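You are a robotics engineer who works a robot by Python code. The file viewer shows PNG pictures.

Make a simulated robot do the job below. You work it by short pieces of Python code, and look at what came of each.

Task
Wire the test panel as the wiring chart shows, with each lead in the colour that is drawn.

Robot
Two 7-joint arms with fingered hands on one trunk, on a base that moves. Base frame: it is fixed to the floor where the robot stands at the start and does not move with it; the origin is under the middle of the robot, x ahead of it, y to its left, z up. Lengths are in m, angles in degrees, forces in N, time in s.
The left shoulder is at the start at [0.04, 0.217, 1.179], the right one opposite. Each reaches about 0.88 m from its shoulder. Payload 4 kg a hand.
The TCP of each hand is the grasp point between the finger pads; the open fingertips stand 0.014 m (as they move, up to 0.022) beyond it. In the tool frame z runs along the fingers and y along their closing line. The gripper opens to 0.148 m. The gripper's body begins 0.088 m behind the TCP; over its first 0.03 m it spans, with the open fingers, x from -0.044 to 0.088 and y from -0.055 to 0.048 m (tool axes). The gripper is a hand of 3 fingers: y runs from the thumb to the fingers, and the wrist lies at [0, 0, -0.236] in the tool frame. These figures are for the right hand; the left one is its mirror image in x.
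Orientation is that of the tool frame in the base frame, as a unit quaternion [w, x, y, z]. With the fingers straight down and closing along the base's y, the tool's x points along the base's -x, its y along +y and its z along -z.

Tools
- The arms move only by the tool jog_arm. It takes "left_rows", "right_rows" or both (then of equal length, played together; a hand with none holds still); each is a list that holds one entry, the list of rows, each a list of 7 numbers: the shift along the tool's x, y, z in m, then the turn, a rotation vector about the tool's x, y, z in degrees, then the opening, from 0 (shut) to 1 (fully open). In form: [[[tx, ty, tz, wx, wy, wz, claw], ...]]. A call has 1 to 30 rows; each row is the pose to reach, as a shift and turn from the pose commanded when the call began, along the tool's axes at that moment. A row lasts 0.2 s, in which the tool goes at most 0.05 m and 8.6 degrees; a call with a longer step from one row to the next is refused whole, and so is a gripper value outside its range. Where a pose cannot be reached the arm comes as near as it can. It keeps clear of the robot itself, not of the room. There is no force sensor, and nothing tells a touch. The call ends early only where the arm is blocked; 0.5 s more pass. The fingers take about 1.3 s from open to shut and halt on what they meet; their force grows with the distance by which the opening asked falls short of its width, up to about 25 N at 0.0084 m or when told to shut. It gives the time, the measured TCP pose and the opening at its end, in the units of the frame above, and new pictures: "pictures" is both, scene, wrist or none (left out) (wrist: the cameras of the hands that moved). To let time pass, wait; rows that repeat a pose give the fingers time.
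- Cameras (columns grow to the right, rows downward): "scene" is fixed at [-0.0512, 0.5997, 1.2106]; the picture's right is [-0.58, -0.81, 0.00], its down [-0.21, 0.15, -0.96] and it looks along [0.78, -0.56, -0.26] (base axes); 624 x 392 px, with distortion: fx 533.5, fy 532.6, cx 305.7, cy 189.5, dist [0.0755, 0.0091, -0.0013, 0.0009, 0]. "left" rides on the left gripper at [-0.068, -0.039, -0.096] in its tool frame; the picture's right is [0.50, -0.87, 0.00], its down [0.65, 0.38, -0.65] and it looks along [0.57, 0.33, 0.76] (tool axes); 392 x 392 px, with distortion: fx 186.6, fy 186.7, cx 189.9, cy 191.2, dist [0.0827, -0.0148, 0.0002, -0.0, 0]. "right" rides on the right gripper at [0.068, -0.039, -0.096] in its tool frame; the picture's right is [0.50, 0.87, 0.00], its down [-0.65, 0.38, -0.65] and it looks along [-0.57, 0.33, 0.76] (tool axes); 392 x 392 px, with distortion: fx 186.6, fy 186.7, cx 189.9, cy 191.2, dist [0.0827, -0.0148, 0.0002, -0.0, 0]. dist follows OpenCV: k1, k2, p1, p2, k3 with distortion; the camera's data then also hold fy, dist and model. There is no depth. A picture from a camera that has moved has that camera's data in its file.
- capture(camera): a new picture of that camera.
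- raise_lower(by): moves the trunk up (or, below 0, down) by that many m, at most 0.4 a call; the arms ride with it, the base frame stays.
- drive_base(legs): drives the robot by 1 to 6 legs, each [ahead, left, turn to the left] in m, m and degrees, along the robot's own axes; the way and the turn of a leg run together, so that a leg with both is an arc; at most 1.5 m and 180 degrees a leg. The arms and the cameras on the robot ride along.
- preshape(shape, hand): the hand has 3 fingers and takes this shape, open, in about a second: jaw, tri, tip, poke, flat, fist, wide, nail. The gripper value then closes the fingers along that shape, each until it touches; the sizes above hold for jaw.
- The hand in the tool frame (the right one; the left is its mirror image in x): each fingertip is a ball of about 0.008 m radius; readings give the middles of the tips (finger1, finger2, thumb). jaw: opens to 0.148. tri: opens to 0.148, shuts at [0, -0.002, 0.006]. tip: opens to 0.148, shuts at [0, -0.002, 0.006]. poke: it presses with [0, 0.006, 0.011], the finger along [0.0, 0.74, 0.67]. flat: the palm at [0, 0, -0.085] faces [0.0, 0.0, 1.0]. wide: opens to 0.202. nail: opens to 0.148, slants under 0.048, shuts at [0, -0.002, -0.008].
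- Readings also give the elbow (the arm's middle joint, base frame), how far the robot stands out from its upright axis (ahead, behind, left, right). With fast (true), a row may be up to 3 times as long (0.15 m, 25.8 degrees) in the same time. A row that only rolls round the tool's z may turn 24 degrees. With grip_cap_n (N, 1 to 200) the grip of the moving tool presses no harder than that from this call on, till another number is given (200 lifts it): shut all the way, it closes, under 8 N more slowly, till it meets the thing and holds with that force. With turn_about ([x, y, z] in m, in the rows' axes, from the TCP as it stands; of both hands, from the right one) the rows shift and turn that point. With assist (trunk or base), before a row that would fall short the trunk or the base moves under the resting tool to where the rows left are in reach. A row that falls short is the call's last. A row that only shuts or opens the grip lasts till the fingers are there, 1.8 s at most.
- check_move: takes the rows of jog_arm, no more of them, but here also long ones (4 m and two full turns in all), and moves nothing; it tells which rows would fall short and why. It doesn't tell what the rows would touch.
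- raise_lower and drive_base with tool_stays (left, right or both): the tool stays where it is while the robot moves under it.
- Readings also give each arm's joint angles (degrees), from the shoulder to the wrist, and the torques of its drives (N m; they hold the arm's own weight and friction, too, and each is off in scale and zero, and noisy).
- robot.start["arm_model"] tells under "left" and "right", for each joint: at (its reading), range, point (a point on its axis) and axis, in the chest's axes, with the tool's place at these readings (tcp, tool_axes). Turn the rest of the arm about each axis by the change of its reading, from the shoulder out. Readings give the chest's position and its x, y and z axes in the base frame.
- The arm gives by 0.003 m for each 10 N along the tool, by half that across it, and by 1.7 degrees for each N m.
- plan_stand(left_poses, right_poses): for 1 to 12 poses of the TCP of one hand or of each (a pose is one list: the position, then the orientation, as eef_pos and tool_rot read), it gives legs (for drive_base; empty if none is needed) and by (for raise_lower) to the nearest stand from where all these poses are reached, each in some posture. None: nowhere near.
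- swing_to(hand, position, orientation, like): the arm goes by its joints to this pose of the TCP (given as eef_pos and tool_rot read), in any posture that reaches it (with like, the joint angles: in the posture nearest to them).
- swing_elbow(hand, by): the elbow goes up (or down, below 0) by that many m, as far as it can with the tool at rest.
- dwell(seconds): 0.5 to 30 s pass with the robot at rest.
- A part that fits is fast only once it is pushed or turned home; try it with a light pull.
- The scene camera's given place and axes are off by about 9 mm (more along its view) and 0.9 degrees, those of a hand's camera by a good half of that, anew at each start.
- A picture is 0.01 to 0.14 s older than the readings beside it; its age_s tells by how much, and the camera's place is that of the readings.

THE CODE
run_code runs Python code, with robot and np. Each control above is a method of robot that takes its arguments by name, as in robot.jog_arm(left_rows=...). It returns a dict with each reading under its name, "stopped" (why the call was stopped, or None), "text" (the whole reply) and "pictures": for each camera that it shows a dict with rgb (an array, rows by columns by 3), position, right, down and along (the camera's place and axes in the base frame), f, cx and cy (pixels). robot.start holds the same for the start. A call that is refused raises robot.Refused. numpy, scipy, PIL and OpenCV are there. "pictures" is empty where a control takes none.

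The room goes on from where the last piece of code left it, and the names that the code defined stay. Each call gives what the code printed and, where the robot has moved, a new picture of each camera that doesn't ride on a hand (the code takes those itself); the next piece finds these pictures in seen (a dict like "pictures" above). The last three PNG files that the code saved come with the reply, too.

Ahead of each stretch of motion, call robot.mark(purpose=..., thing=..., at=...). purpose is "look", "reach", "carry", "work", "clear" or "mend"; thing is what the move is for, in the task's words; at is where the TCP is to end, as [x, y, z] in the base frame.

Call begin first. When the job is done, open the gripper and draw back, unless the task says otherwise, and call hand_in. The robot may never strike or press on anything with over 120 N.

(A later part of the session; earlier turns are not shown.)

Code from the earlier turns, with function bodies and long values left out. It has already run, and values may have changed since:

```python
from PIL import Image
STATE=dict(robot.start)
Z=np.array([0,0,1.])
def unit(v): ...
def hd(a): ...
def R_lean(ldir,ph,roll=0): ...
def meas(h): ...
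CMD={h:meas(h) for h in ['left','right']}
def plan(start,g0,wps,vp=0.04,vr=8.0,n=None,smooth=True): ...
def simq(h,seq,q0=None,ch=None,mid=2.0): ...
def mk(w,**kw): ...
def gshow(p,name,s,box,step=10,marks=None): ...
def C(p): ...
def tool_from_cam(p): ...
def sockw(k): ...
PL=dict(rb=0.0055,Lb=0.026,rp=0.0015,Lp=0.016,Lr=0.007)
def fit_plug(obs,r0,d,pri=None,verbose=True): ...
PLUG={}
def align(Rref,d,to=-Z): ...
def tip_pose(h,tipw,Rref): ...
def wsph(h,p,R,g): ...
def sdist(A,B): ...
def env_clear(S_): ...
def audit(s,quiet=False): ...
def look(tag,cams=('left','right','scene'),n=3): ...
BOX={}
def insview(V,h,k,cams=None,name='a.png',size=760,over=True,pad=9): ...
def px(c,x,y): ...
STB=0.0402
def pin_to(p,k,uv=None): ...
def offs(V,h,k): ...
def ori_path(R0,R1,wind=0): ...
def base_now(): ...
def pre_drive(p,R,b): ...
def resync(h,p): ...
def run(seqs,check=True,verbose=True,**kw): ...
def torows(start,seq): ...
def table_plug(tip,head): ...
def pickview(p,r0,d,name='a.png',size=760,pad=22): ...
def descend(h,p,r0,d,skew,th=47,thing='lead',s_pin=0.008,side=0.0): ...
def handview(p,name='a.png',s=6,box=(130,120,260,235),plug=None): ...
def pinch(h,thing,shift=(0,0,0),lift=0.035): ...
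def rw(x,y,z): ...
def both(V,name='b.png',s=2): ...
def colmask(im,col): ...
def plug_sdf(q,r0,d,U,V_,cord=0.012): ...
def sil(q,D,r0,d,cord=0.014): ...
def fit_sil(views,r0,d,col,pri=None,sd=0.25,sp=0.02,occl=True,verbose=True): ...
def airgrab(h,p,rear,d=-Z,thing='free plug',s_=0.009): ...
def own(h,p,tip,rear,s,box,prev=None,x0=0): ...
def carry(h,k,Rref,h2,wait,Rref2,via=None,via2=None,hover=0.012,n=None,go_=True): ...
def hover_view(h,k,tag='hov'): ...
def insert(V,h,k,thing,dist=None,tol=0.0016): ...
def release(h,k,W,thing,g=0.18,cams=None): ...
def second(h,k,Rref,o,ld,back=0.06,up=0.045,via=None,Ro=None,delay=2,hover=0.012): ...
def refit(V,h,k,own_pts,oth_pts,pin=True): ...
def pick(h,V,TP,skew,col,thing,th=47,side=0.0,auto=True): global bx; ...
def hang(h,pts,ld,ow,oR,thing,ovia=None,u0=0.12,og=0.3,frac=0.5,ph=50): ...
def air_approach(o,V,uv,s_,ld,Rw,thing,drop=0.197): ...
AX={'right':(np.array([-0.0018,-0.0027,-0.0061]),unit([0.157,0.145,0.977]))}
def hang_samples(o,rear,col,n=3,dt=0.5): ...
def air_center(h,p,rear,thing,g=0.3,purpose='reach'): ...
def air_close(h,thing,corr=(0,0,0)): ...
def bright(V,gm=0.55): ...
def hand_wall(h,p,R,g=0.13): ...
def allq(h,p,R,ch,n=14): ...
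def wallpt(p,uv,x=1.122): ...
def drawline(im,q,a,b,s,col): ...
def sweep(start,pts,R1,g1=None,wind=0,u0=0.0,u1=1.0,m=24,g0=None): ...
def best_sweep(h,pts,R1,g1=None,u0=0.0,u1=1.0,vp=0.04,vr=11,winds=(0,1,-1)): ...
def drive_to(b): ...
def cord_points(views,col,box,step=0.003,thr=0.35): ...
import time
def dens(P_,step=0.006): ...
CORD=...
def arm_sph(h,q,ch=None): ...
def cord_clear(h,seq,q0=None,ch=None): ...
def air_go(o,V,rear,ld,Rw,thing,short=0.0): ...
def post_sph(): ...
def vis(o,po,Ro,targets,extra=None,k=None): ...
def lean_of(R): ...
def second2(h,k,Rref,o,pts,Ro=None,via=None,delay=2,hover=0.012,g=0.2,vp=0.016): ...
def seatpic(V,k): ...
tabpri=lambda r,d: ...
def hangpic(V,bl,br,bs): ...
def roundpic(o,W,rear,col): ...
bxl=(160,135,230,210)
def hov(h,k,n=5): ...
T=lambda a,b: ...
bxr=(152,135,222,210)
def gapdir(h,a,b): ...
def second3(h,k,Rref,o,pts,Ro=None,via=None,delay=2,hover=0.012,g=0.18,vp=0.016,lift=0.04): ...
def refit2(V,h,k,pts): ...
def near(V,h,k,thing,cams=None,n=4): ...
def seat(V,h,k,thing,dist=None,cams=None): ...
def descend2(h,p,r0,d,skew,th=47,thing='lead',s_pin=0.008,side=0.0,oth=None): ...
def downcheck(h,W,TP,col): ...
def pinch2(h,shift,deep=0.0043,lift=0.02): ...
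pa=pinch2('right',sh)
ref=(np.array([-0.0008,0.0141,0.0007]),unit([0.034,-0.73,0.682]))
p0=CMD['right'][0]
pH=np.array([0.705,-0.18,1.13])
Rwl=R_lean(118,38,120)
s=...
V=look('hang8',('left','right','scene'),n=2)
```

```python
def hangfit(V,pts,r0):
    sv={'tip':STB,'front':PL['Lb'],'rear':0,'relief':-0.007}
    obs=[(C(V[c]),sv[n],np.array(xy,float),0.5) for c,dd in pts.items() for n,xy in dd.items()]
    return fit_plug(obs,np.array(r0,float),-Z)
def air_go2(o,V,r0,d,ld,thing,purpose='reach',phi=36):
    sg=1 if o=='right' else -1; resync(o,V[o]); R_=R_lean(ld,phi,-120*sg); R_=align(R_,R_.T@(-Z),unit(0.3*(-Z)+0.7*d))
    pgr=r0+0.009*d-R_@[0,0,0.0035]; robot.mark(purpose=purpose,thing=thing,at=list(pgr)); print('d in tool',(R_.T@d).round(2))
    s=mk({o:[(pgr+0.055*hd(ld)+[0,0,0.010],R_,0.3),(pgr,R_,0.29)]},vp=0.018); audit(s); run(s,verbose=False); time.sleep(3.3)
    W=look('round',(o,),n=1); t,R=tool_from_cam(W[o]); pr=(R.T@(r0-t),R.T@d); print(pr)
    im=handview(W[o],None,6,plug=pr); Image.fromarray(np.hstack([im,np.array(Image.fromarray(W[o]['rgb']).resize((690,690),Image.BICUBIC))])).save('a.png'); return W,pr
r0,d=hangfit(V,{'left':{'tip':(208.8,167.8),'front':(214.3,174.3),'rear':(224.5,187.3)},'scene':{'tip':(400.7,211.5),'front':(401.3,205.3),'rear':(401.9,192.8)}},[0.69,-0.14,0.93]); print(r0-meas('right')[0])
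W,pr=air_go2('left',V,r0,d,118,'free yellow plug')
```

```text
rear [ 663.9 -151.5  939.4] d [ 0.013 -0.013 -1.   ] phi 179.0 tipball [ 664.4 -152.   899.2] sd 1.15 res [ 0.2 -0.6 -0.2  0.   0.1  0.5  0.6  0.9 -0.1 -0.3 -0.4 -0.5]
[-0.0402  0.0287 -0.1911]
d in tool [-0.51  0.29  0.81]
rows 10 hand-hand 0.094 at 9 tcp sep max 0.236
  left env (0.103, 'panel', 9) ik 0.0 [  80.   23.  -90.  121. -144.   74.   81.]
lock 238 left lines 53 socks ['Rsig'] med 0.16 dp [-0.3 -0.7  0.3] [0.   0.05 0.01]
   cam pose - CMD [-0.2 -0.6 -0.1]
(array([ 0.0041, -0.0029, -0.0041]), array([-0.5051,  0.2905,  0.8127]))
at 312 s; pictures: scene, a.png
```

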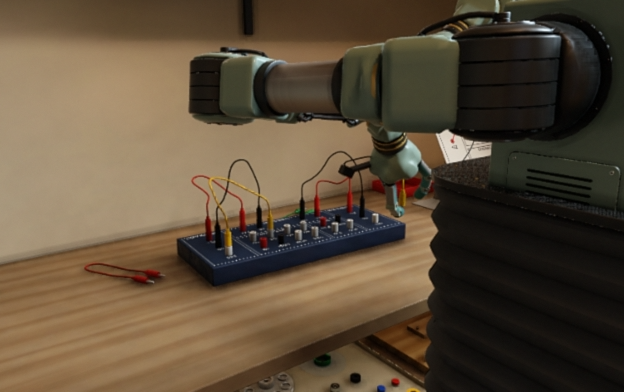

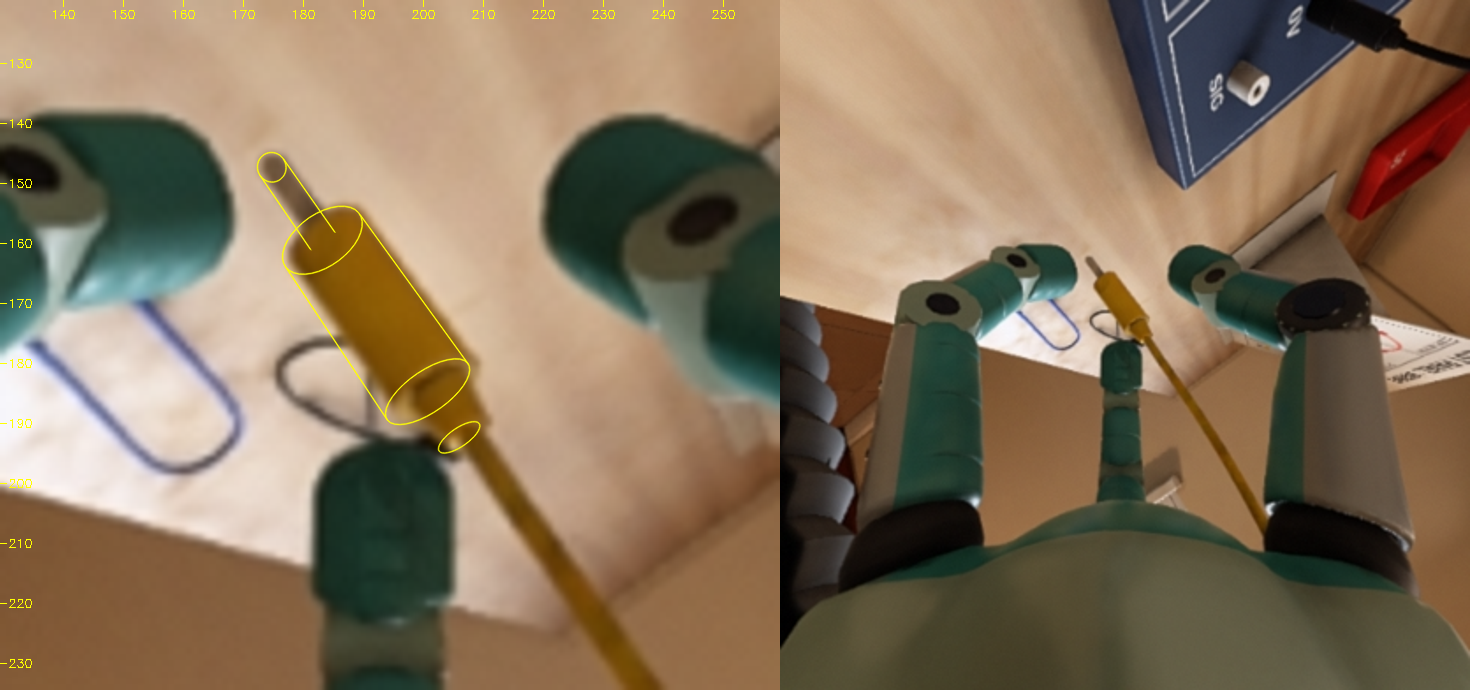

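```python
def shut(h):
    p0,R0=CMD[h]; run({h:[(p0,R0,0.2),(p0,R0,0.14),(p0,R0,0.07),(p0,R0,0.0)]},verbose=False)
    V=look('airshut',('left','right','scene'),n=3); print(STATE['left_fingertips'],STATE['left_finger_gap'],STATE['right_fingertips'],STATE['right_finger_gap'])
    B=bright(V,0.75); Image.fromarray(np.hstack([handview(B['left'],None,8,bxl,AX['left'] if h=='left' else PLUG['left']),handview(B['right'],None,8,bxr,AX['right'] if h=='right' else PLUG['right']),np.array(Image.fromarray(V[h]['rgb']).resize((600,600),Image.BICUBIC))])).save('a.png'); return V
V=shut('left')
```

```text
lock 239 left lines 52 socks ['Rsig'] med 0.15 dp [-0.3 -0.8  0.3] [0.   0.05 0.  ]
   cam pose - CMD [-0.3 -0.6  0.1]
lock 240 right lines 232 socks ['D9', 'SDA', 'SCL', 'gG', 'gSCL', 'gSDA'] med 0.31 dp [-0.2 -0.3  1.3] [0.02 0.   0.01]
   cam pose - CMD [-1.8 -1.2  0.6]
[[-0.0064, 0.0041, 0.0028], [0.0089, 0.0057, 0.0026], [0.0, -0.0139, 0.0042]] 0.016 [[0.01, 0.0022, 0.003], [-0.0102, 0.0028, 0.0024], [-0.0003, -0.0039, 0.0004]] 0.0148
at 314 s; pictures: scene, a.png
```

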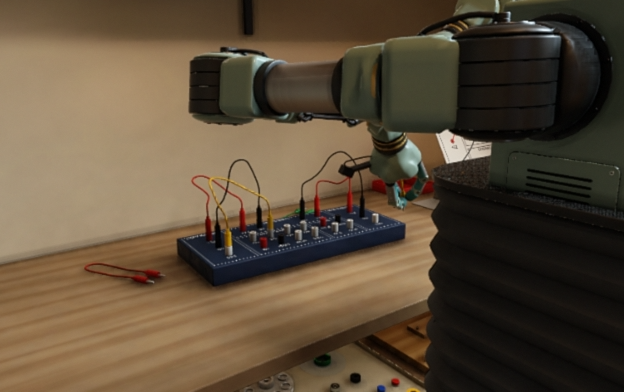

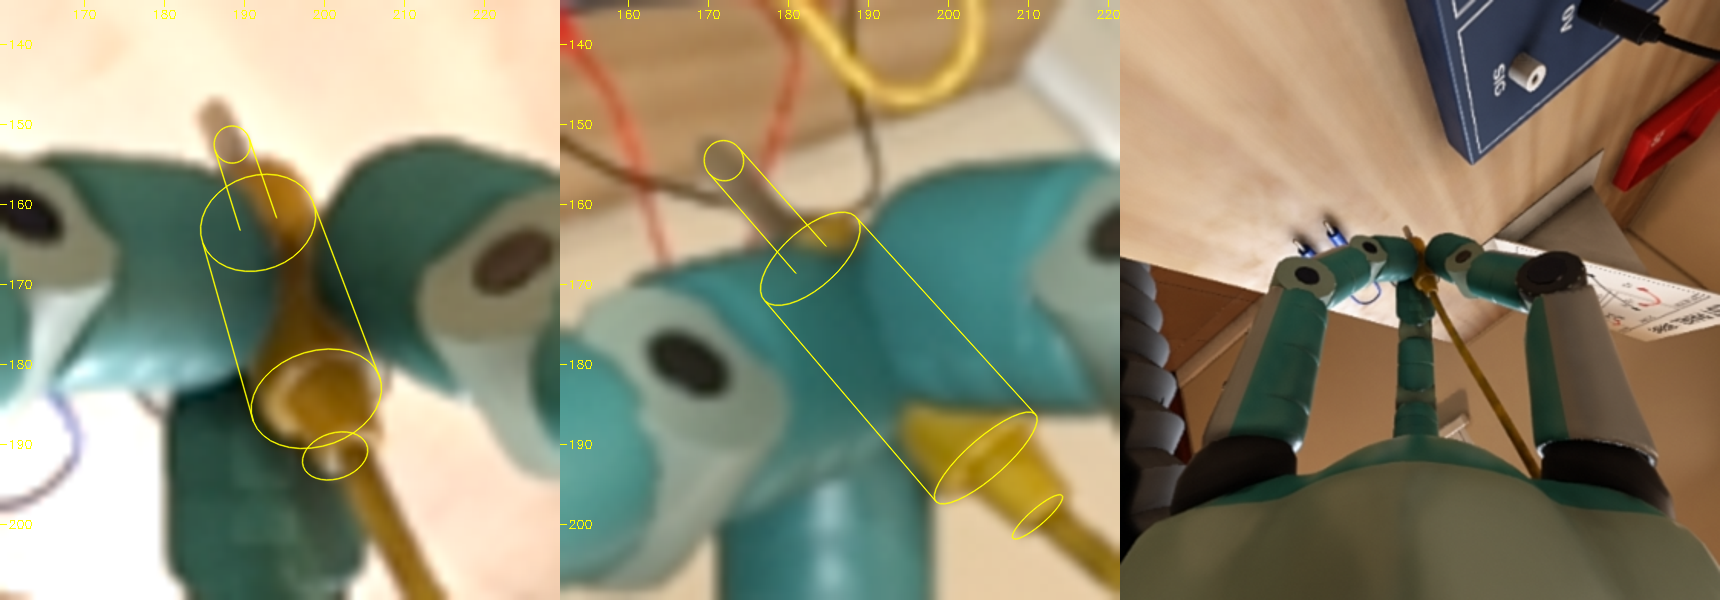

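```python
own('left',V['left'],(218,120),(318,390),8,bxl,prev=AX['left'])
for c in ('left','right'): resync(c,V[c])
def carry2(h,k,Rref,h2,wait,Rref2,via,via2,n=18,u=(0,0.85),u2=(0.35,0.95),hover=0.012,d1=0,d2=0):
    p1,R1=tip_pose(h,sockw(k)+[0,0,hover],Rref); p2,R2=tip_pose(h2,wait,Rref2)
    w1=best_sweep(h,via+[p1+[-0.004,0,0.03],p1],R1,0,*u); w2=best_sweep(h2,via2+[p2],R2,0,*u2)
    s={h:[(*CMD[h],0)]*d1+plan(CMD[h],0,w1,n=n-d1),h2:[(*CMD[h2],0)]*d2+plan(CMD[h2],0,w2,n=n-d2)}; audit(s)
    for x in s: cord_clear(x,s[x])
    for x,y in ((h,h2),(h2,h)):
        if PLUG[x][1][2]>0.9: print(x,[gapdir(x,a,b) for a,b in zip(s[x][1::2],s[y][1::2])])
    print('view',vis(h2,p2,R2,[sockw(k),sockw(k)+[0,0,0.014]],wsph(h,p1,R1,0),k),'end',env_clear(wsph(h,p1-[0,0,0.027],R1,0.2)),'leans',lean_of(R1)%360,lean_of(R2)%360); return s
for ldl,wt in [(105,[0.76,-0.012,0.888]),(105,[0.79,-0.01,0.893]),(115,[0.79,-0.01,0.893]),(105,[0.74,-0.02,0.888])]:
    s=carry2('right','Rsig',R_lean(252,45),'left',wt,R_lean(ldl,20,120),[[0.74,-0.2,1.085],[0.77,-0.205,0.99]],[[0.70,-0.075,0.93]])
```

```text
rear [ 3.  -2.5 -3.3] d [-0.235  0.15   0.96 ] phi 16.2 tipball [-6.5  3.6 35.3] sd 0.9 res [ 0.2  0.2  0.2 -0.2 -1.   1.4 -1.6  0.1 -0.3  0.6  0.1  1.4]
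right roll 9 ik 0.0
left roll 12 ik 0.0
rows 18 hand-hand 0.095 at 0 tcp sep max 0.201
  right env (0.0238, 'R0', 17) ik 0.0 [ 75.  47. -86.  93. -90.  55. 130.]
  left env (0.0591, 'SDA', 17) ik 0.0 [  93.   29. -100.   95. -108.   77.   28.]
right cords {'redL': (0.287, 17, 9), 'blkL': (0.25, 17, 9), 'redR': (0.04, 14, 12), 'blkR': (0.019, 17, 12), 'yelL': (0.24, 17, 0)}
left cords {'redL': (0.129, 17, 31), 'blkL': (0.058, 17, 31), 'redR': (0.101, 8, 22), 'blkR': (0.116, 17, 24), 'yelL': (0.058, 17, 31)}
left [(6, 57, 0.195), (3, 67, 0.185), (1, 77, 0.178), (-1, 84, 0.172), (-2, 90, 0.17), (-3, 97, 0.171), (-5, 103, 0.176), (-7, 108, 0.187), (-9, 113, 0.197)]
view [(-0.006, 25, 0.31), (-0.006, 26, 0.3)] end {'tab': 0.0465, 'wall': 0.2803, 'R0': 0.0042} leans 253.98397730339363 107.38695425327326
right roll 9 ik 0.0
left roll 12 ik 0.0
rows 18 hand-hand 0.095 at 0 tcp sep max 0.201
  right env (0.0238, 'R0', 17) ik 0.0 [ 75.  47. -86.  93. -90.  55. 130.]
  left env (0.0557, 'SDA', 17) ik 0.0 [  93.   27.  -99.   87. -105.   78.   21.]
right cords {'redL': (0.287, 17, 9), 'blkL': (0.25, 17, 9), 'redR': (0.04, 14, 12), 'blkR': (0.019, 17, 12), 'yelL': (0.24, 17, 0)}
left cords {'redL': (0.112, 17, 31), 'blkL': (0.031, 17, 31), 'redR': (0.098, 11, 22), 'blkR': (0.099, 17, 24), 'yelL': (0.05, 17, 31)}
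left [(6, 57, 0.195), (3, 68, 0.186), (-1, 78, 0.179), (-3, 85, 0.173), (-6, 91, 0.17), (-9, 97, 0.17), (-13, 103, 0.176), (-16, 109, 0.187), (-18, 113, 0.199)]
view [(-0.008, 20, 0.31), (-0.007, 22, 0.31)] end {'tab': 0.0465, 'wall': 0.2803, 'R0': 0.0042} leans 253.98397730339363 107.38695425327326
right roll 9 ik 0.0
left roll 3 ik 0.0
rows 18 hand-hand 0.095 at 0 tcp sep max 0.201
  right env (0.0238, 'R0', 17) ik 0.0 [ 75.  47. -86.  93. -90.  55. 130.]
  left env (0.0559, 'SDA', 17) ik 0.0 [  93.   27. -100.   90. -109.   78.   35.]
right cords {'redL': (0.287, 17, 9), 'blkL': (0.25, 17, 9), 'redR': (0.04, 14, 12), 'blkR': (0.019, 17, 12), 'yelL': (0.24, 17, 0)}
left cords {'redL': (0.118, 17, 23), 'blkL': (0.043, 17, 31), 'redR': (0.1, 9, 22), 'blkR': (0.104, 17, 23), 'yelL': (0.053, 17, 31)}
left [(6, 57, 0.195), (3, 68, 0.186), (-1, 78, 0.179), (-5, 85, 0.173), (-9, 91, 0.169), (-14, 97, 0.17), (-20, 103, 0.175), (-25, 108, 0.187), (-29, 112, 0.198)]
view [(0.0, 16, 0.32), (0.002, 18, 0.31)] end {'tab': 0.0465, 'wall': 0.2803, 'R0': 0.0042} leans 253.98397730339363 117.38695425327326
right roll 9 ik 0.0
left roll 12 ik 0.0
rows 18 hand-hand 0.095 at 0 tcp sep max 0.201
  right env (0.0238, 'R0', 17) ik 0.0 [ 75.  47. -86.  93. -90.  55. 130.]
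  left env (0.0657, 'SCL', 17) ik 0.0 [  93.   30. -100.  100. -110.   77.   33.]
right cords {'redL': (0.287, 17, 9), 'blkL': (0.25, 17, 9), 'redR': (0.04, 14, 12), 'blkR': (0.019, 17, 12), 'yelL': (0.24, 17, 0)}
left cords {'redL': (0.144, 17, 31), 'blkL': (0.079, 17, 31), 'redR': (0.101, 9, 23), 'blkR': (0.125, 16, 24), 'yelL': (0.073, 17, 31)}
left [(6, 57, 0.195), (4, 67, 0.185), (2, 76, 0.177), (2, 83, 0.17), (1, 90, 0.167), (1, 97, 0.167), (0, 103, 0.173), (-1, 109, 0.182), (-2, 113, 0.193)]
view [(0.0, 28, 0.3), (-0.002, 29, 0.29)] end {'tab': 0.0465, 'wall': 0.2803, 'R0': 0.0042} leans 253.98397730339363 107.38695425327326
at 314 s; pictures: none, as the robot has not moved
```

```python
s=carry2('right','Rsig',R_lean(250,45),'left',[0.80,-0.012,0.895],R_lean(117,20,120),[[0.74,-0.205,1.09],[0.772,-0.213,1.0]],[[0.705,-0.06,0.932]])
def hov(h,k,cams=None,n=5):
    o='right' if h=='left' else 'left'; cams=list(cams or (h,o,'scene')); V=look('hov',cams,n=n); offs(V,h,k); BOX.clear(); sz=700 if len(cams)<3 else 600
    insview(bright(V,0.75),h,k,cams,'b.png',size=sz,over=False); insview(bright(V,0.75),h,k,cams,size=sz)
    if 'left' in V and 'right' in V: both(V,'c.png')
    return V
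robot.mark(purpose='carry',thing='yellow lead',at=list(s['right'][-1][0]))
run(s); V=hov('right','Rsig')
```

```text
right roll 10 ik 0.0
left roll 1 ik 0.0
rows 18 hand-hand 0.096 at 0 tcp sep max 0.201
  right env (0.0242, 'R0', 17) ik 0.0 [ 75.  47. -86.  95. -92.  54. 134.]
  left env (0.0577, 'SDA', 17) ik 0.0 [  93.   26. -100.   87. -108.   78.   36.]
right cords {'redL': (0.288, 17, 9), 'blkL': (0.251, 17, 9), 'redR': (0.042, 14, 12), 'blkR': (0.02, 17, 12), 'yelL': (0.24, 17, 0)}
left cords {'redL': (0.113, 17, 23), 'blkL': (0.038, 17, 31), 'redR': (0.101, 17, 4), 'blkR': (0.098, 17, 22), 'yelL': (0.052, 17, 31)}
left [(5, 58, 0.196), (2, 69, 0.19), (-1, 80, 0.187), (-5, 87, 0.183), (-10, 93, 0.181), (-16, 98, 0.179), (-23, 103, 0.18), (-30, 108, 0.187), (-34, 112, 0.197)]
view [(0.004, 14, 0.32), (0.006, 16, 0.31)] end {'tab': 0.0465, 'wall': 0.2814, 'R0': 0.0051} leans 251.98397730339363 119.38695425327326
right t 318.1 pos [ 0.7822 -0.2041  0.9002] err mm [ 0.3 -0.1 -0.9] deg [-0.2  0.2  0.2] gap 0.0148 
   q [91.2, 45.6, -112.7, 95.6, -71.3, 35.8, 131.2] tips [[0.01, 0.0022, 0.003], [-0.0102, 0.0028, 0.0024], [-0.0003, -0.0039, 0.0004]]
left t 318.1 pos [ 0.7997 -0.0102  0.9306] err mm [ 1.5 -0.4 -0.4] deg [ 0.2 -0.   0. ] gap 0.0154 
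   q [96.5, 25.8, -105.4, 88.7, -104.4, 72.2, 38.6] tips [[-0.0064, 0.0041, 0.0028], [0.0105, 0.0053, 0.0025], [0.0, -0.0139, 0.0042]]
lock 242 right lines 160 socks ['Rsig', 'SCL', 'gSCL'] med 0.1 dp [-1.2 -0.2  0.3] [ 0.01 -0.01  0.08]
   cam pose - CMD [ 0.2 -0.8 -1.4]
lock 243 left lines 164 socks ['Rsig', 'D6', 'D9', 'gV'] med 0.08 dp [ 0.9 -0.6 -0.1] [-0.13 -0.04 -0.03]
   cam pose - CMD [ 0.6  0.8 -0.1]
tip ball - hole (mm) [ 0.02 -0.94 10.51] tilt [-0.2 -0.3]
{'right': (8, (152, 136, 224, 208), 0), 'left': (12, (216, 200, 264, 248), 600), 'scene': (14, (354, 180, 396, 222), 1200)}
{'right': (8, (152, 136, 224, 208), 0), 'left': (12, (216, 200, 264, 248), 600), 'scene': (14, (354, 180, 396, 222), 1200)}
at 318 s; pictures: scene, b.png, a.png, c.png
```

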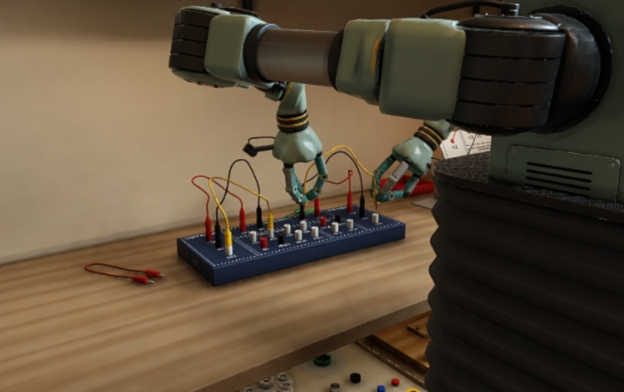

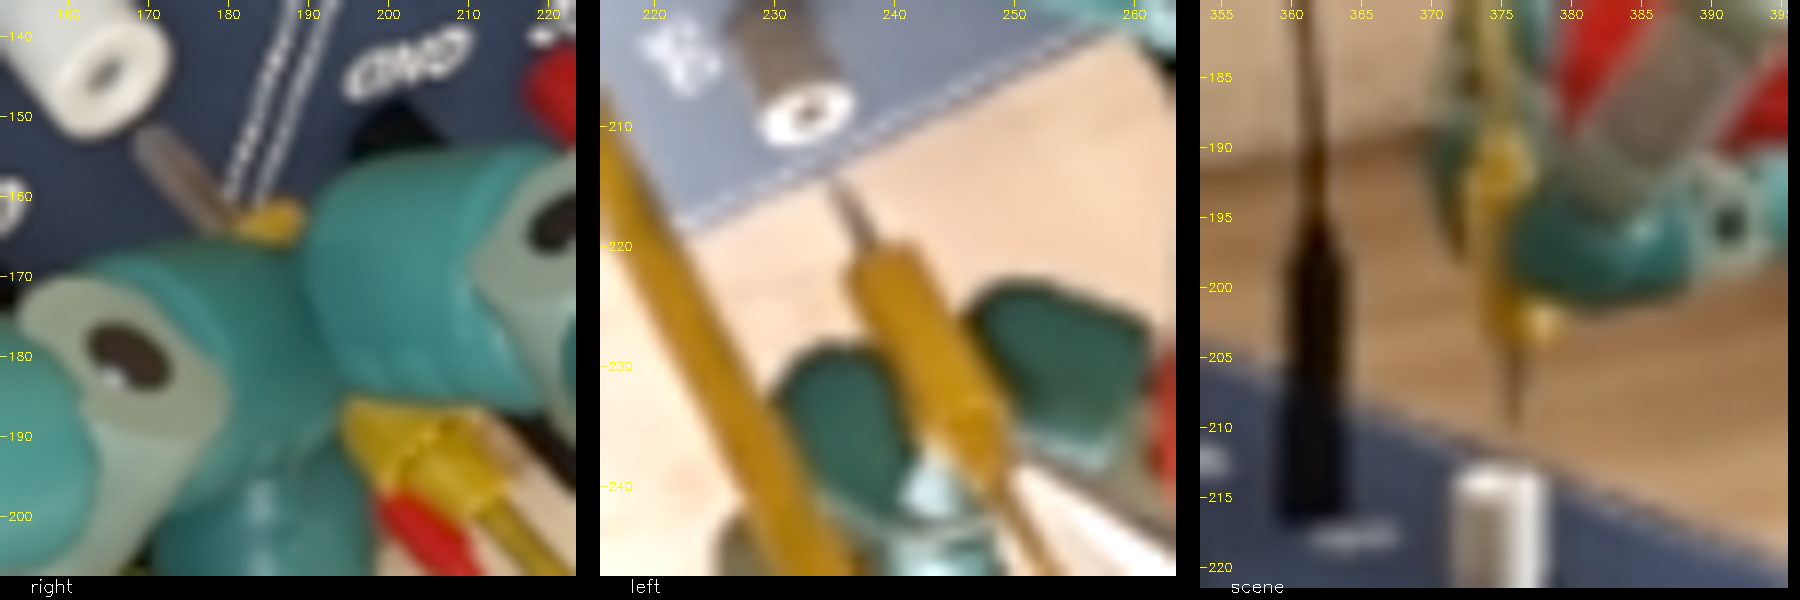

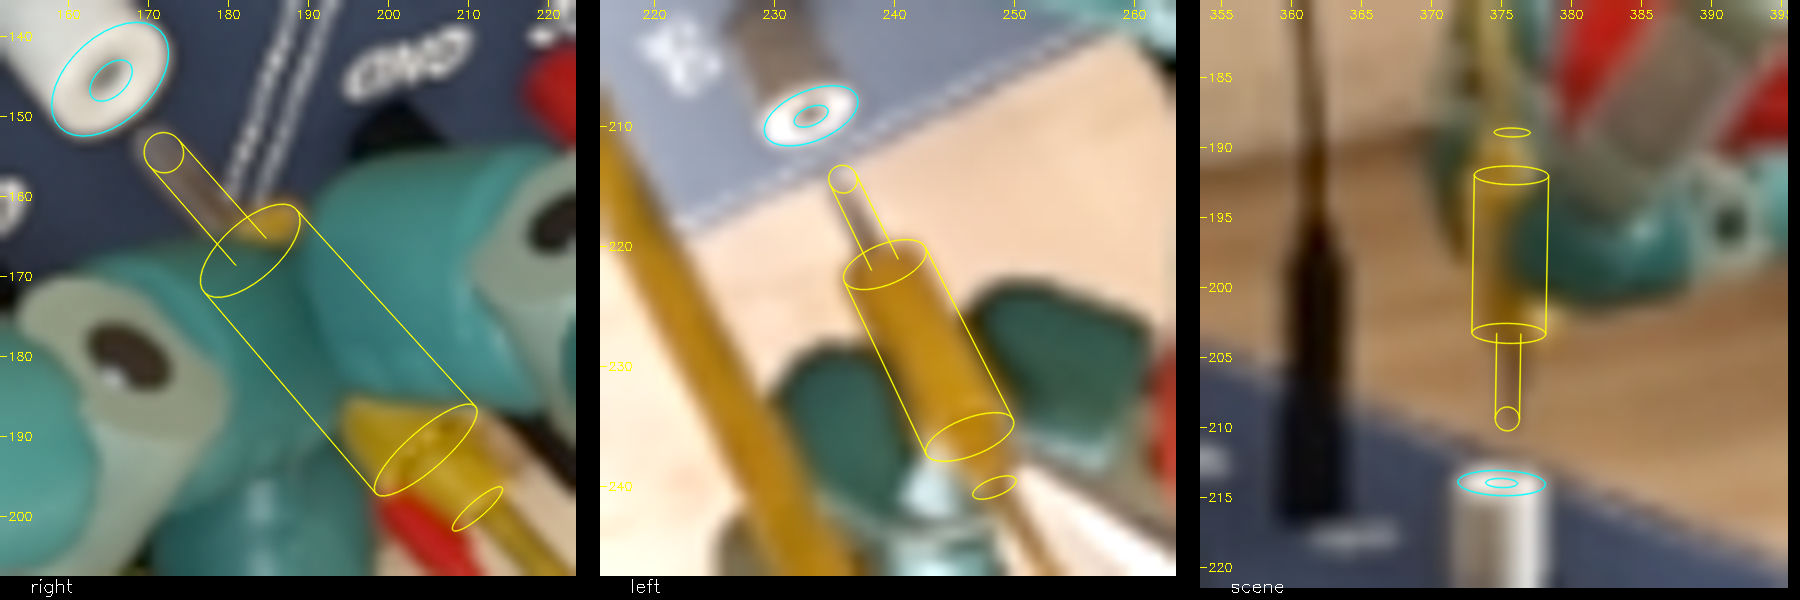

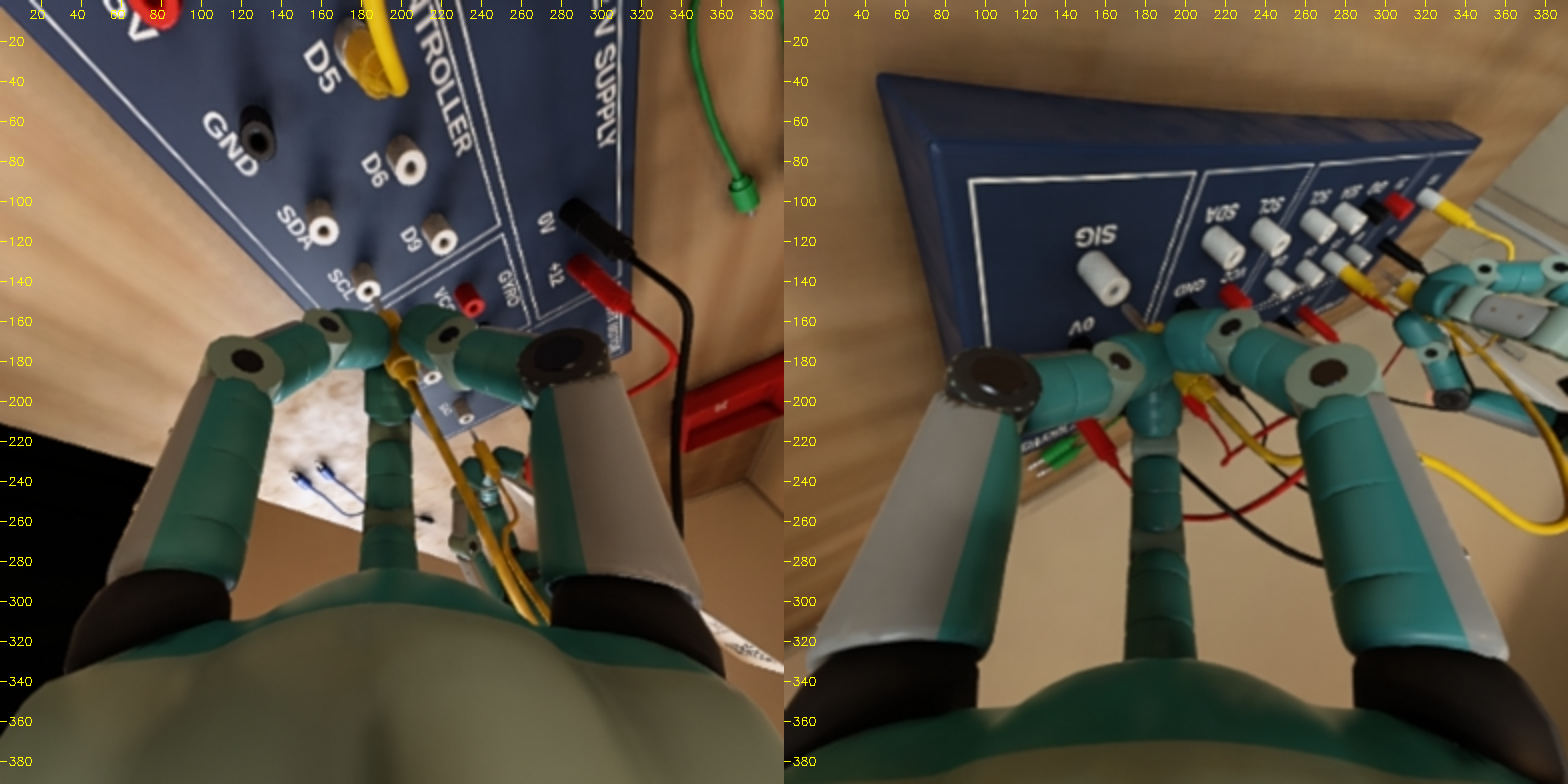

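```python
pin_to(V['right'],'Rsig',np.array(px('right',108,77)))
refit2(V,'right','Rsig',{'right':{'tip':(157,152),'rear':(424,455),'relief':(478,505)},'left':{'tip':(843,190),'front':(883,265),'rear':(966,430)},'scene':{'tip':(1515,415),'front':(1517,333),'axis':(1503,172)}})
V=near(V,'right','Rsig','yellow plug')
```

```text
right socket residual [0. 0.]
rear [ 0.  12.6 -0.1] d [-0.024 -0.707  0.707] phi 45.0 tipball [ -0.9 -15.8  28.3] sd 0.38 res [-0.4 -0.4  0.5 -0.7  0.2  1.  -0.1 -1.1  0.3  0.6  0.7  0.9 -0.3 -0.  -0.7 -0.4  0.8  0.1 -0.   0.2 -0.4 -0.4 -0.   0.1 -0. ]
tip ball - hole (mm) [-0.5  -1.94 10.98] tilt [-1.4 -2. ]
lock 245 right lines 149 socks ['SCL'] med 0.11 dp [-0.2 -0.  -0.1] [0.02 0.   0.03]
   cam pose - CMD [-0.1 -0.5 -1.2]
lock 246 left lines 160 socks ['D6', 'D9', 'gV', 'gSDA'] med 0.09 dp [ 0.9 -0.6 -0.1] [-0.14 -0.03 -0.03]
   cam pose - CMD [ 0.6  0.5 -0.1]
tip ball - hole (mm) [-0.4   0.2   3.43] tilt [-0.   0.1]
   tq [21.09, -1.13, 7.44, 0.42, 0.28, -0.44, 0.21]
{'right': (10, (157, 143, 223, 209), 0), 'left': (15, (217, 200, 261, 244), 700), 'scene': (14, (354, 180, 396, 222), 1200)}
{'right': (10, (157, 143, 223, 209), 0), 'left': (15, (217, 200, 261, 244), 700), 'scene': (14, (354, 180, 396, 222), 1200)}
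at 319 s; pictures: scene, b.png, a.png
```

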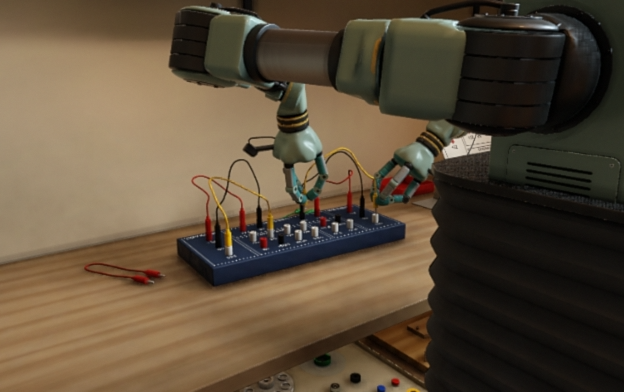

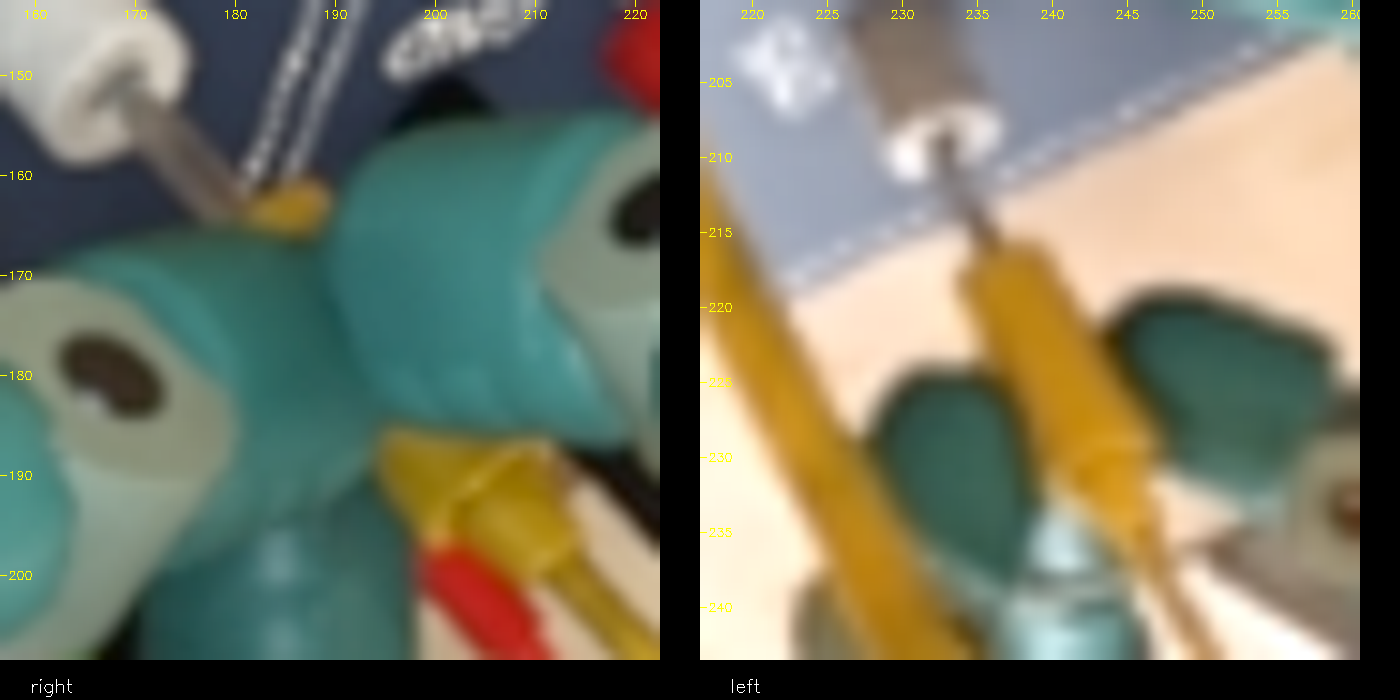

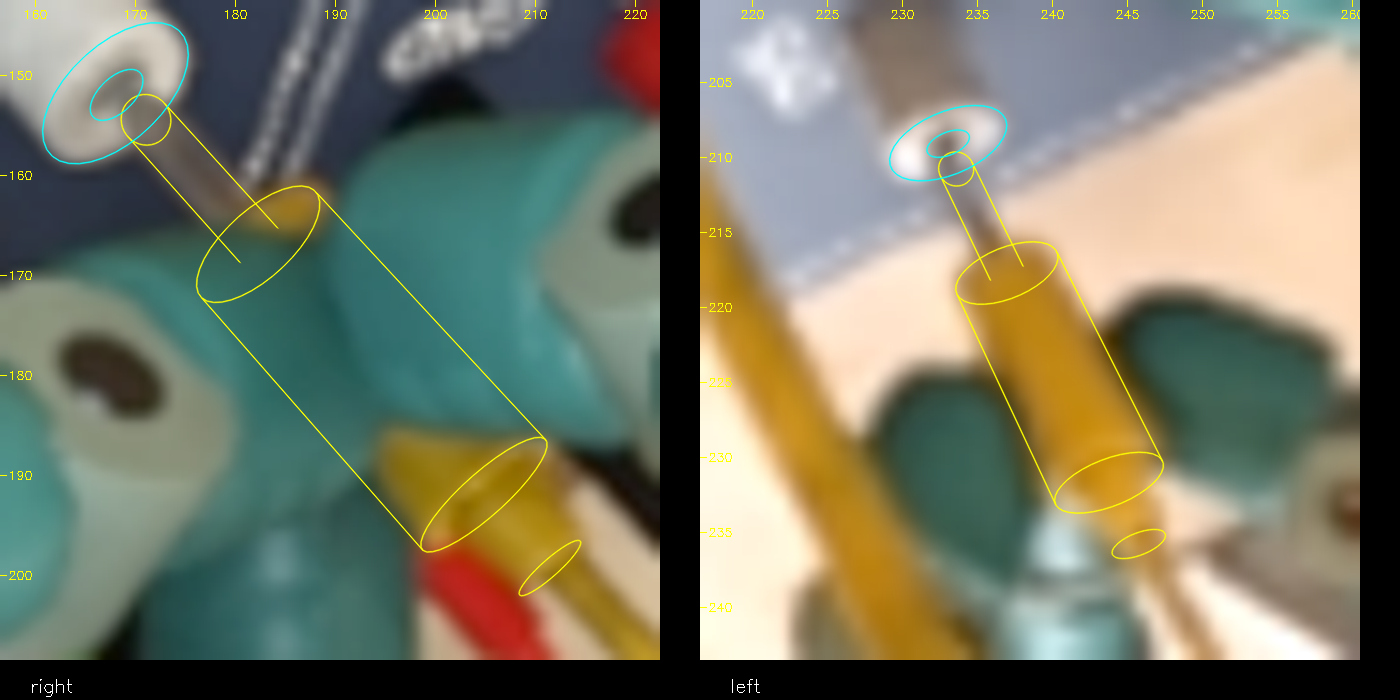

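```python
W,ok=seat(V,'right','Rsig','yellow plug',dist=0.0235)
```

```text
lock 247 right lines 145 socks [] med 0.12 dp [-0.1 -0.1  1. ] [0.   0.   0.02]
   cam pose - CMD [ 0.3 -0.4 -0.2]
tip ball - hole (mm) [ 0.43  0.29 -2.91] tilt [0.2 0.4]
   tips [[0.01, 0.0022, 0.003], [-0.0102, 0.0028, 0.0024], [-0.0003, -0.0039, 0.0004]] tq [19.62, 0.23, 5.06, 1.4, -0.02, 0.14, 0.24]
lock 248 right lines 133 socks [] med 0.1 dp [-0.1 -0.1 -0.2] [ 0.04  0.01 -0.08]
   cam pose - CMD [ 0.6 -1.1  9.8]
lock 249 left lines 165 socks ['D6', 'D9', 'SCL', 'gV'] med 0.09 dp [0.1 0.6 0.4] [-0.   -0.02 -0.02]
   cam pose - CMD [-0.8  0.4  0.9]
tip ball - hole (mm) [  1.06  -0.26 -16.3 ] tilt [0.7 0.7]
   tips [[0.01, 0.003, 0.003], [-0.011, 0.0039, 0.0027], [0.0003, -0.0021, -0.0011]] tq [8.15, -1.28, -1.05, -0.75, -1.22, 1.01, 0.15]
{'right': (9, (160, 146, 222, 208), 0), 'left': (15, (216, 192, 256, 232), 600), 'scene': (14, (354, 180, 396, 222), 1200)}
give [ 0.6 -1.1  9.8]
at 323 s; pictures: scene, a.png
```

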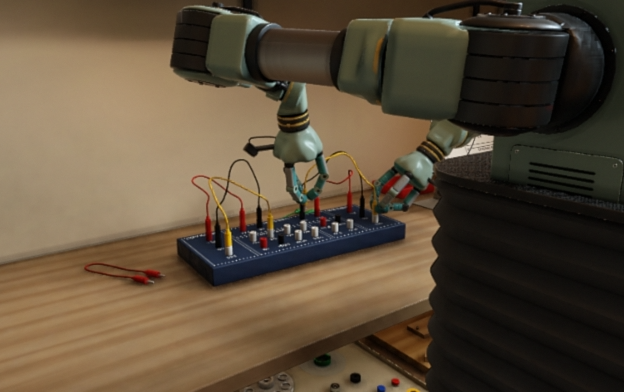

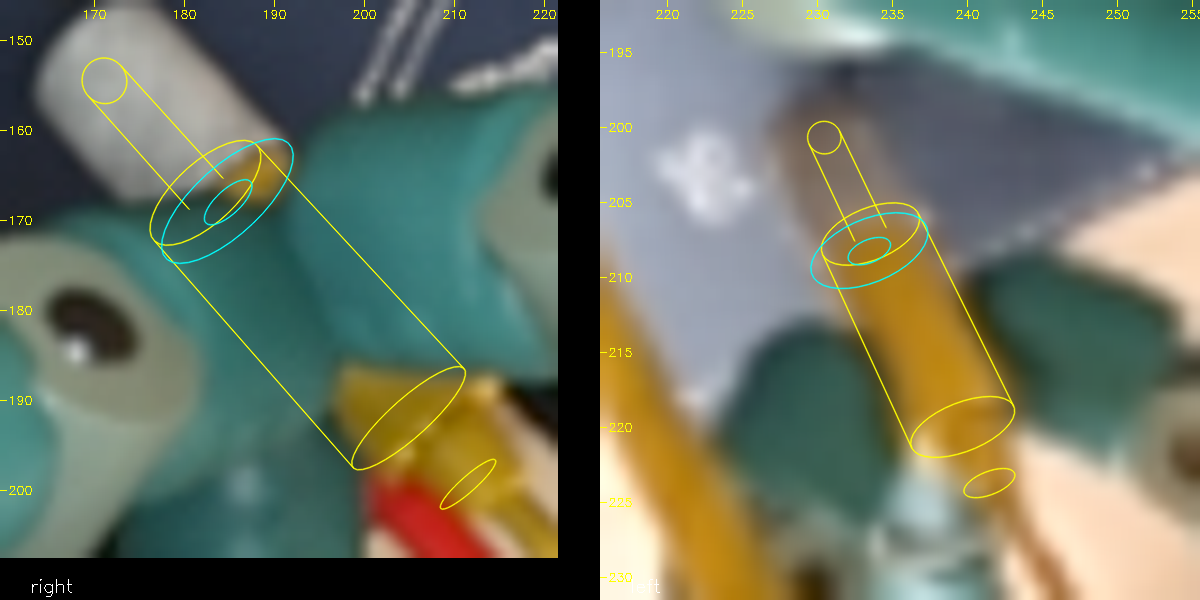

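```python
V=release('right','Rsig',W,'yellow plug',0.2,('right','left')); resync('left',V['left']); seatpic(V,'Rsig'); print(STATE['right_fingertips'])
for ld in (110,118,126,134):
    pl_,Rl_=tip_pose('left',sockw('D6')+[0,0,-0.015],R_lean(ld,20,120)); print(ld,lean_of(Rl_),env_clear(wsph('left',pl_,Rl_,0.0)),env_clear(wsph('left',pl_,Rl_,0.22)),gapdir('left',(pl_,Rl_),(sockw('Rsig')+[0,0,0.05],))); cord_clear('left',[(pl_,Rl_,0.2)]*2)
```

```text
lock 250 right lines 164 socks [] med 0.1 dp [-0.6 -0.8  0.9] [0.01 0.01 0.02]
   cam pose - CMD [ 0.4 -0.7 -1.8]
lock 251 left lines 162 socks ['D6', 'D9', 'gV', 'gSDA'] med 0.08 dp [-0.1  0.   1. ] [-0.05  0.02  0.06]
   cam pose - CMD [0.4 0.9 0.3]
[[0.0202, 0.0125, 0.0066], [-0.0198, 0.0125, 0.0065], [-0.0002, -0.0229, 0.0063]]
110 112.38695425327326 {'tab': 0.0623, 'wall': 0.2148, 'D5': -0.0001} {'tab': 0.0586, 'wall': 0.2148, 'D5': -0.0} (-34, 95, 0.212)
left cords {'redL': (0.049, 1, 31), 'blkL': (0.004, 1, 32), 'redR': (0.105, 1, 6), 'blkR': (0.078, 0, 21), 'yelL': (0.01, 1, 27)}
118 120.38695425327327 {'tab': 0.0623, 'wall': 0.2254, 'D5': 0.0045} {'tab': 0.0586, 'wall': 0.2195, 'D5': 0.0052} (-42, 94, 0.212)
left cords {'redL': (0.053, 1, 24), 'blkL': (0.006, 0, 31), 'redR': (0.099, 1, 6), 'blkR': (0.083, 1, 21), 'yelL': (-0.0, 1, 31)}
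126 128.38695425327325 {'tab': 0.0623, 'wall': 0.2274, 'D6': 0.0062} {'tab': 0.0586, 'wall': 0.2215, 'D5': 0.01} (-50, 92, 0.211)
left cords {'redL': (0.049, 1, 24), 'blkL': (0.009, 0, 31), 'redR': (0.093, 0, 6), 'blkR': (0.088, 1, 20), 'yelL': (-0.007, 0, 31)}
134 136.38695425327325 {'tab': 0.0623, 'wall': 0.23, 'D6': 0.0062} {'tab': 0.0586, 'wall': 0.2243, 'D6': 0.0121} (-57, 90, 0.211)
left cords {'redL': (0.046, 0, 24), 'blkL': (0.017, 1, 31), 'redR': (0.088, 0, 6), 'blkR': (0.084, 0, 3), 'yelL': (-0.004, 0, 31)}
at 325 s; pictures: scene, seat.png
```

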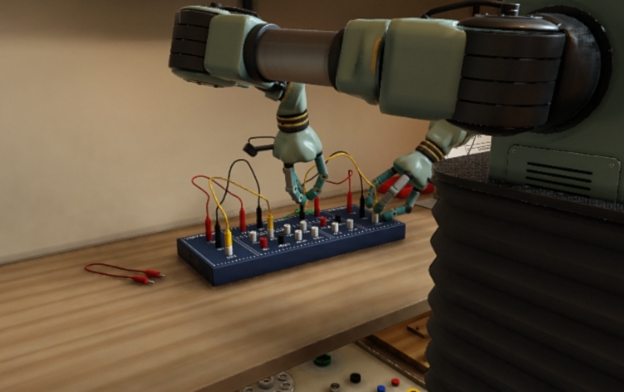

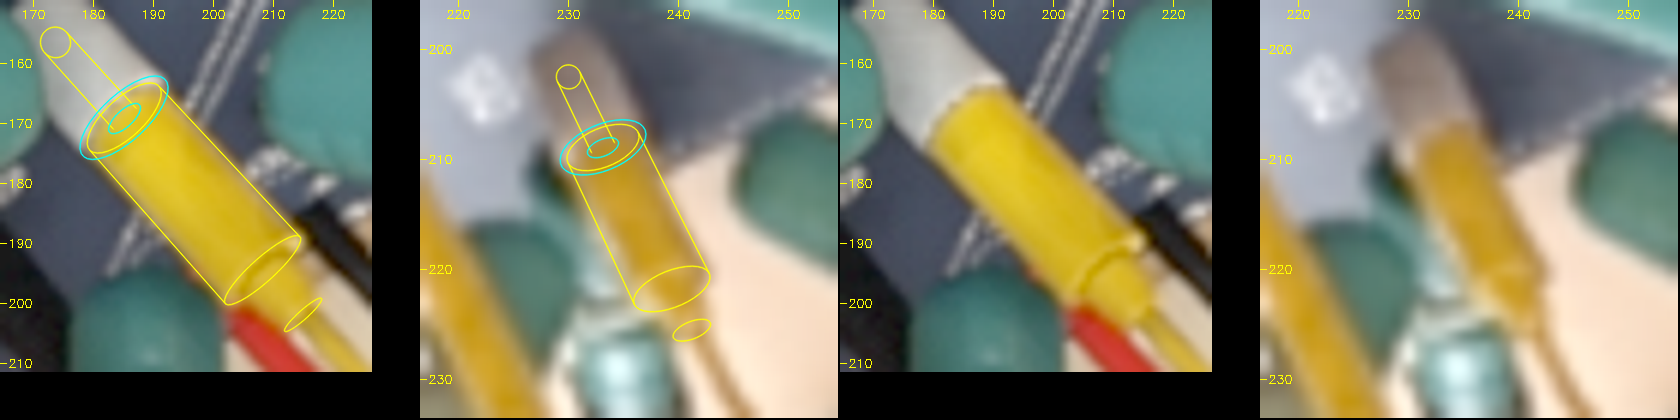

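```python
s=second2('left','D6',R_lean(124,20,120),'right',[[0.745,-0.245,0.93]],g=0.2)
robot.mark(purpose='carry',thing='yellow plug',at=list(s['left'][-1][0]))
run(s); V=hov('left','D6')
```

```text
left roll -7 ik 0.0
rows 8 hand-hand 0.153 at 0 tcp sep max 0.27
  right env (0.0038, 'Rsig', 0) ik 0.0 [ 83.  57. -96. 103. -82.  46. 131.]
  left env (0.0141, 'D5', 7) ik 0.0 [  91.   24. -102.   77. -107.   74.   36.]
right cords {'redL': (0.288, 0, 9), 'blkL': (0.25, 0, 9), 'redR': (0.053, 0, 15), 'blkR': (0.016, 0, 12), 'yelL': (0.24, 0, 0)}
left cords {'redL': (0.064, 7, 23), 'blkL': (-0.001, 7, 31), 'redR': (0.096, 6, 6), 'blkR': (0.09, 7, 21), 'yelL': (0.017, 7, 12)}
view [(0.015, 24, 0.39), (0.013, 24, 0.38)]
right t 327.0 pos [ 0.7447 -0.2452  0.9319] err mm [-0.3 -0.2  1.9] deg [-0.  -0.  -0.1] gap 0.0297 
   q [94.0, 56.2, -111.9, 105.2, -72.2, 37.2, 129.9] tips [[0.0206, 0.0107, 0.006], [-0.0198, 0.0125, 0.0065], [-0.0002, -0.0229, 0.0063]]
left t 327.0 pos [0.8384 0.0053 0.9051] err mm [ 0.4 -1.7 -0.3] deg [ 0.   0.2 -0.1] gap 0.0154 
   q [93.0, 23.7, -105.5, 78.5, -104.1, 70.9, 37.9] tips [[-0.0067, 0.0038, 0.0046], [0.0105, 0.0053, 0.0025], [0.0, -0.0139, 0.0042]]
lock 252 left lines 127 socks ['D6'] med 0.09 dp [1.4 1.2 0.2] [-0.04  0.    0.09]
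   cam pose - CMD [ 0.5 -0.9  0.2]
lock 253 right lines 153 socks ['SCL', 'gSCL', 'gSDA'] med 0.14 dp [-0.2 -0.3 -0.1] [ 0.03  0.01 -0.  ]
   cam pose - CMD [-1.   0.   1.6]
tip ball - hole (mm) [ 0.43 -0.82 12.19] tilt [-0.1  0.1]
{'left': (8, (158, 132, 226, 200), 0), 'right': (14, (240, 125, 282, 167), 600), 'scene': (13, (264, 189, 308, 233), 1200)}
{'left': (8, (158, 132, 226, 200), 0), 'right': (14, (240, 125, 282, 167), 600), 'scene': (13, (264, 189, 308, 233), 1200)}
at 327 s; pictures: scene, b.png, a.png, c.png
```

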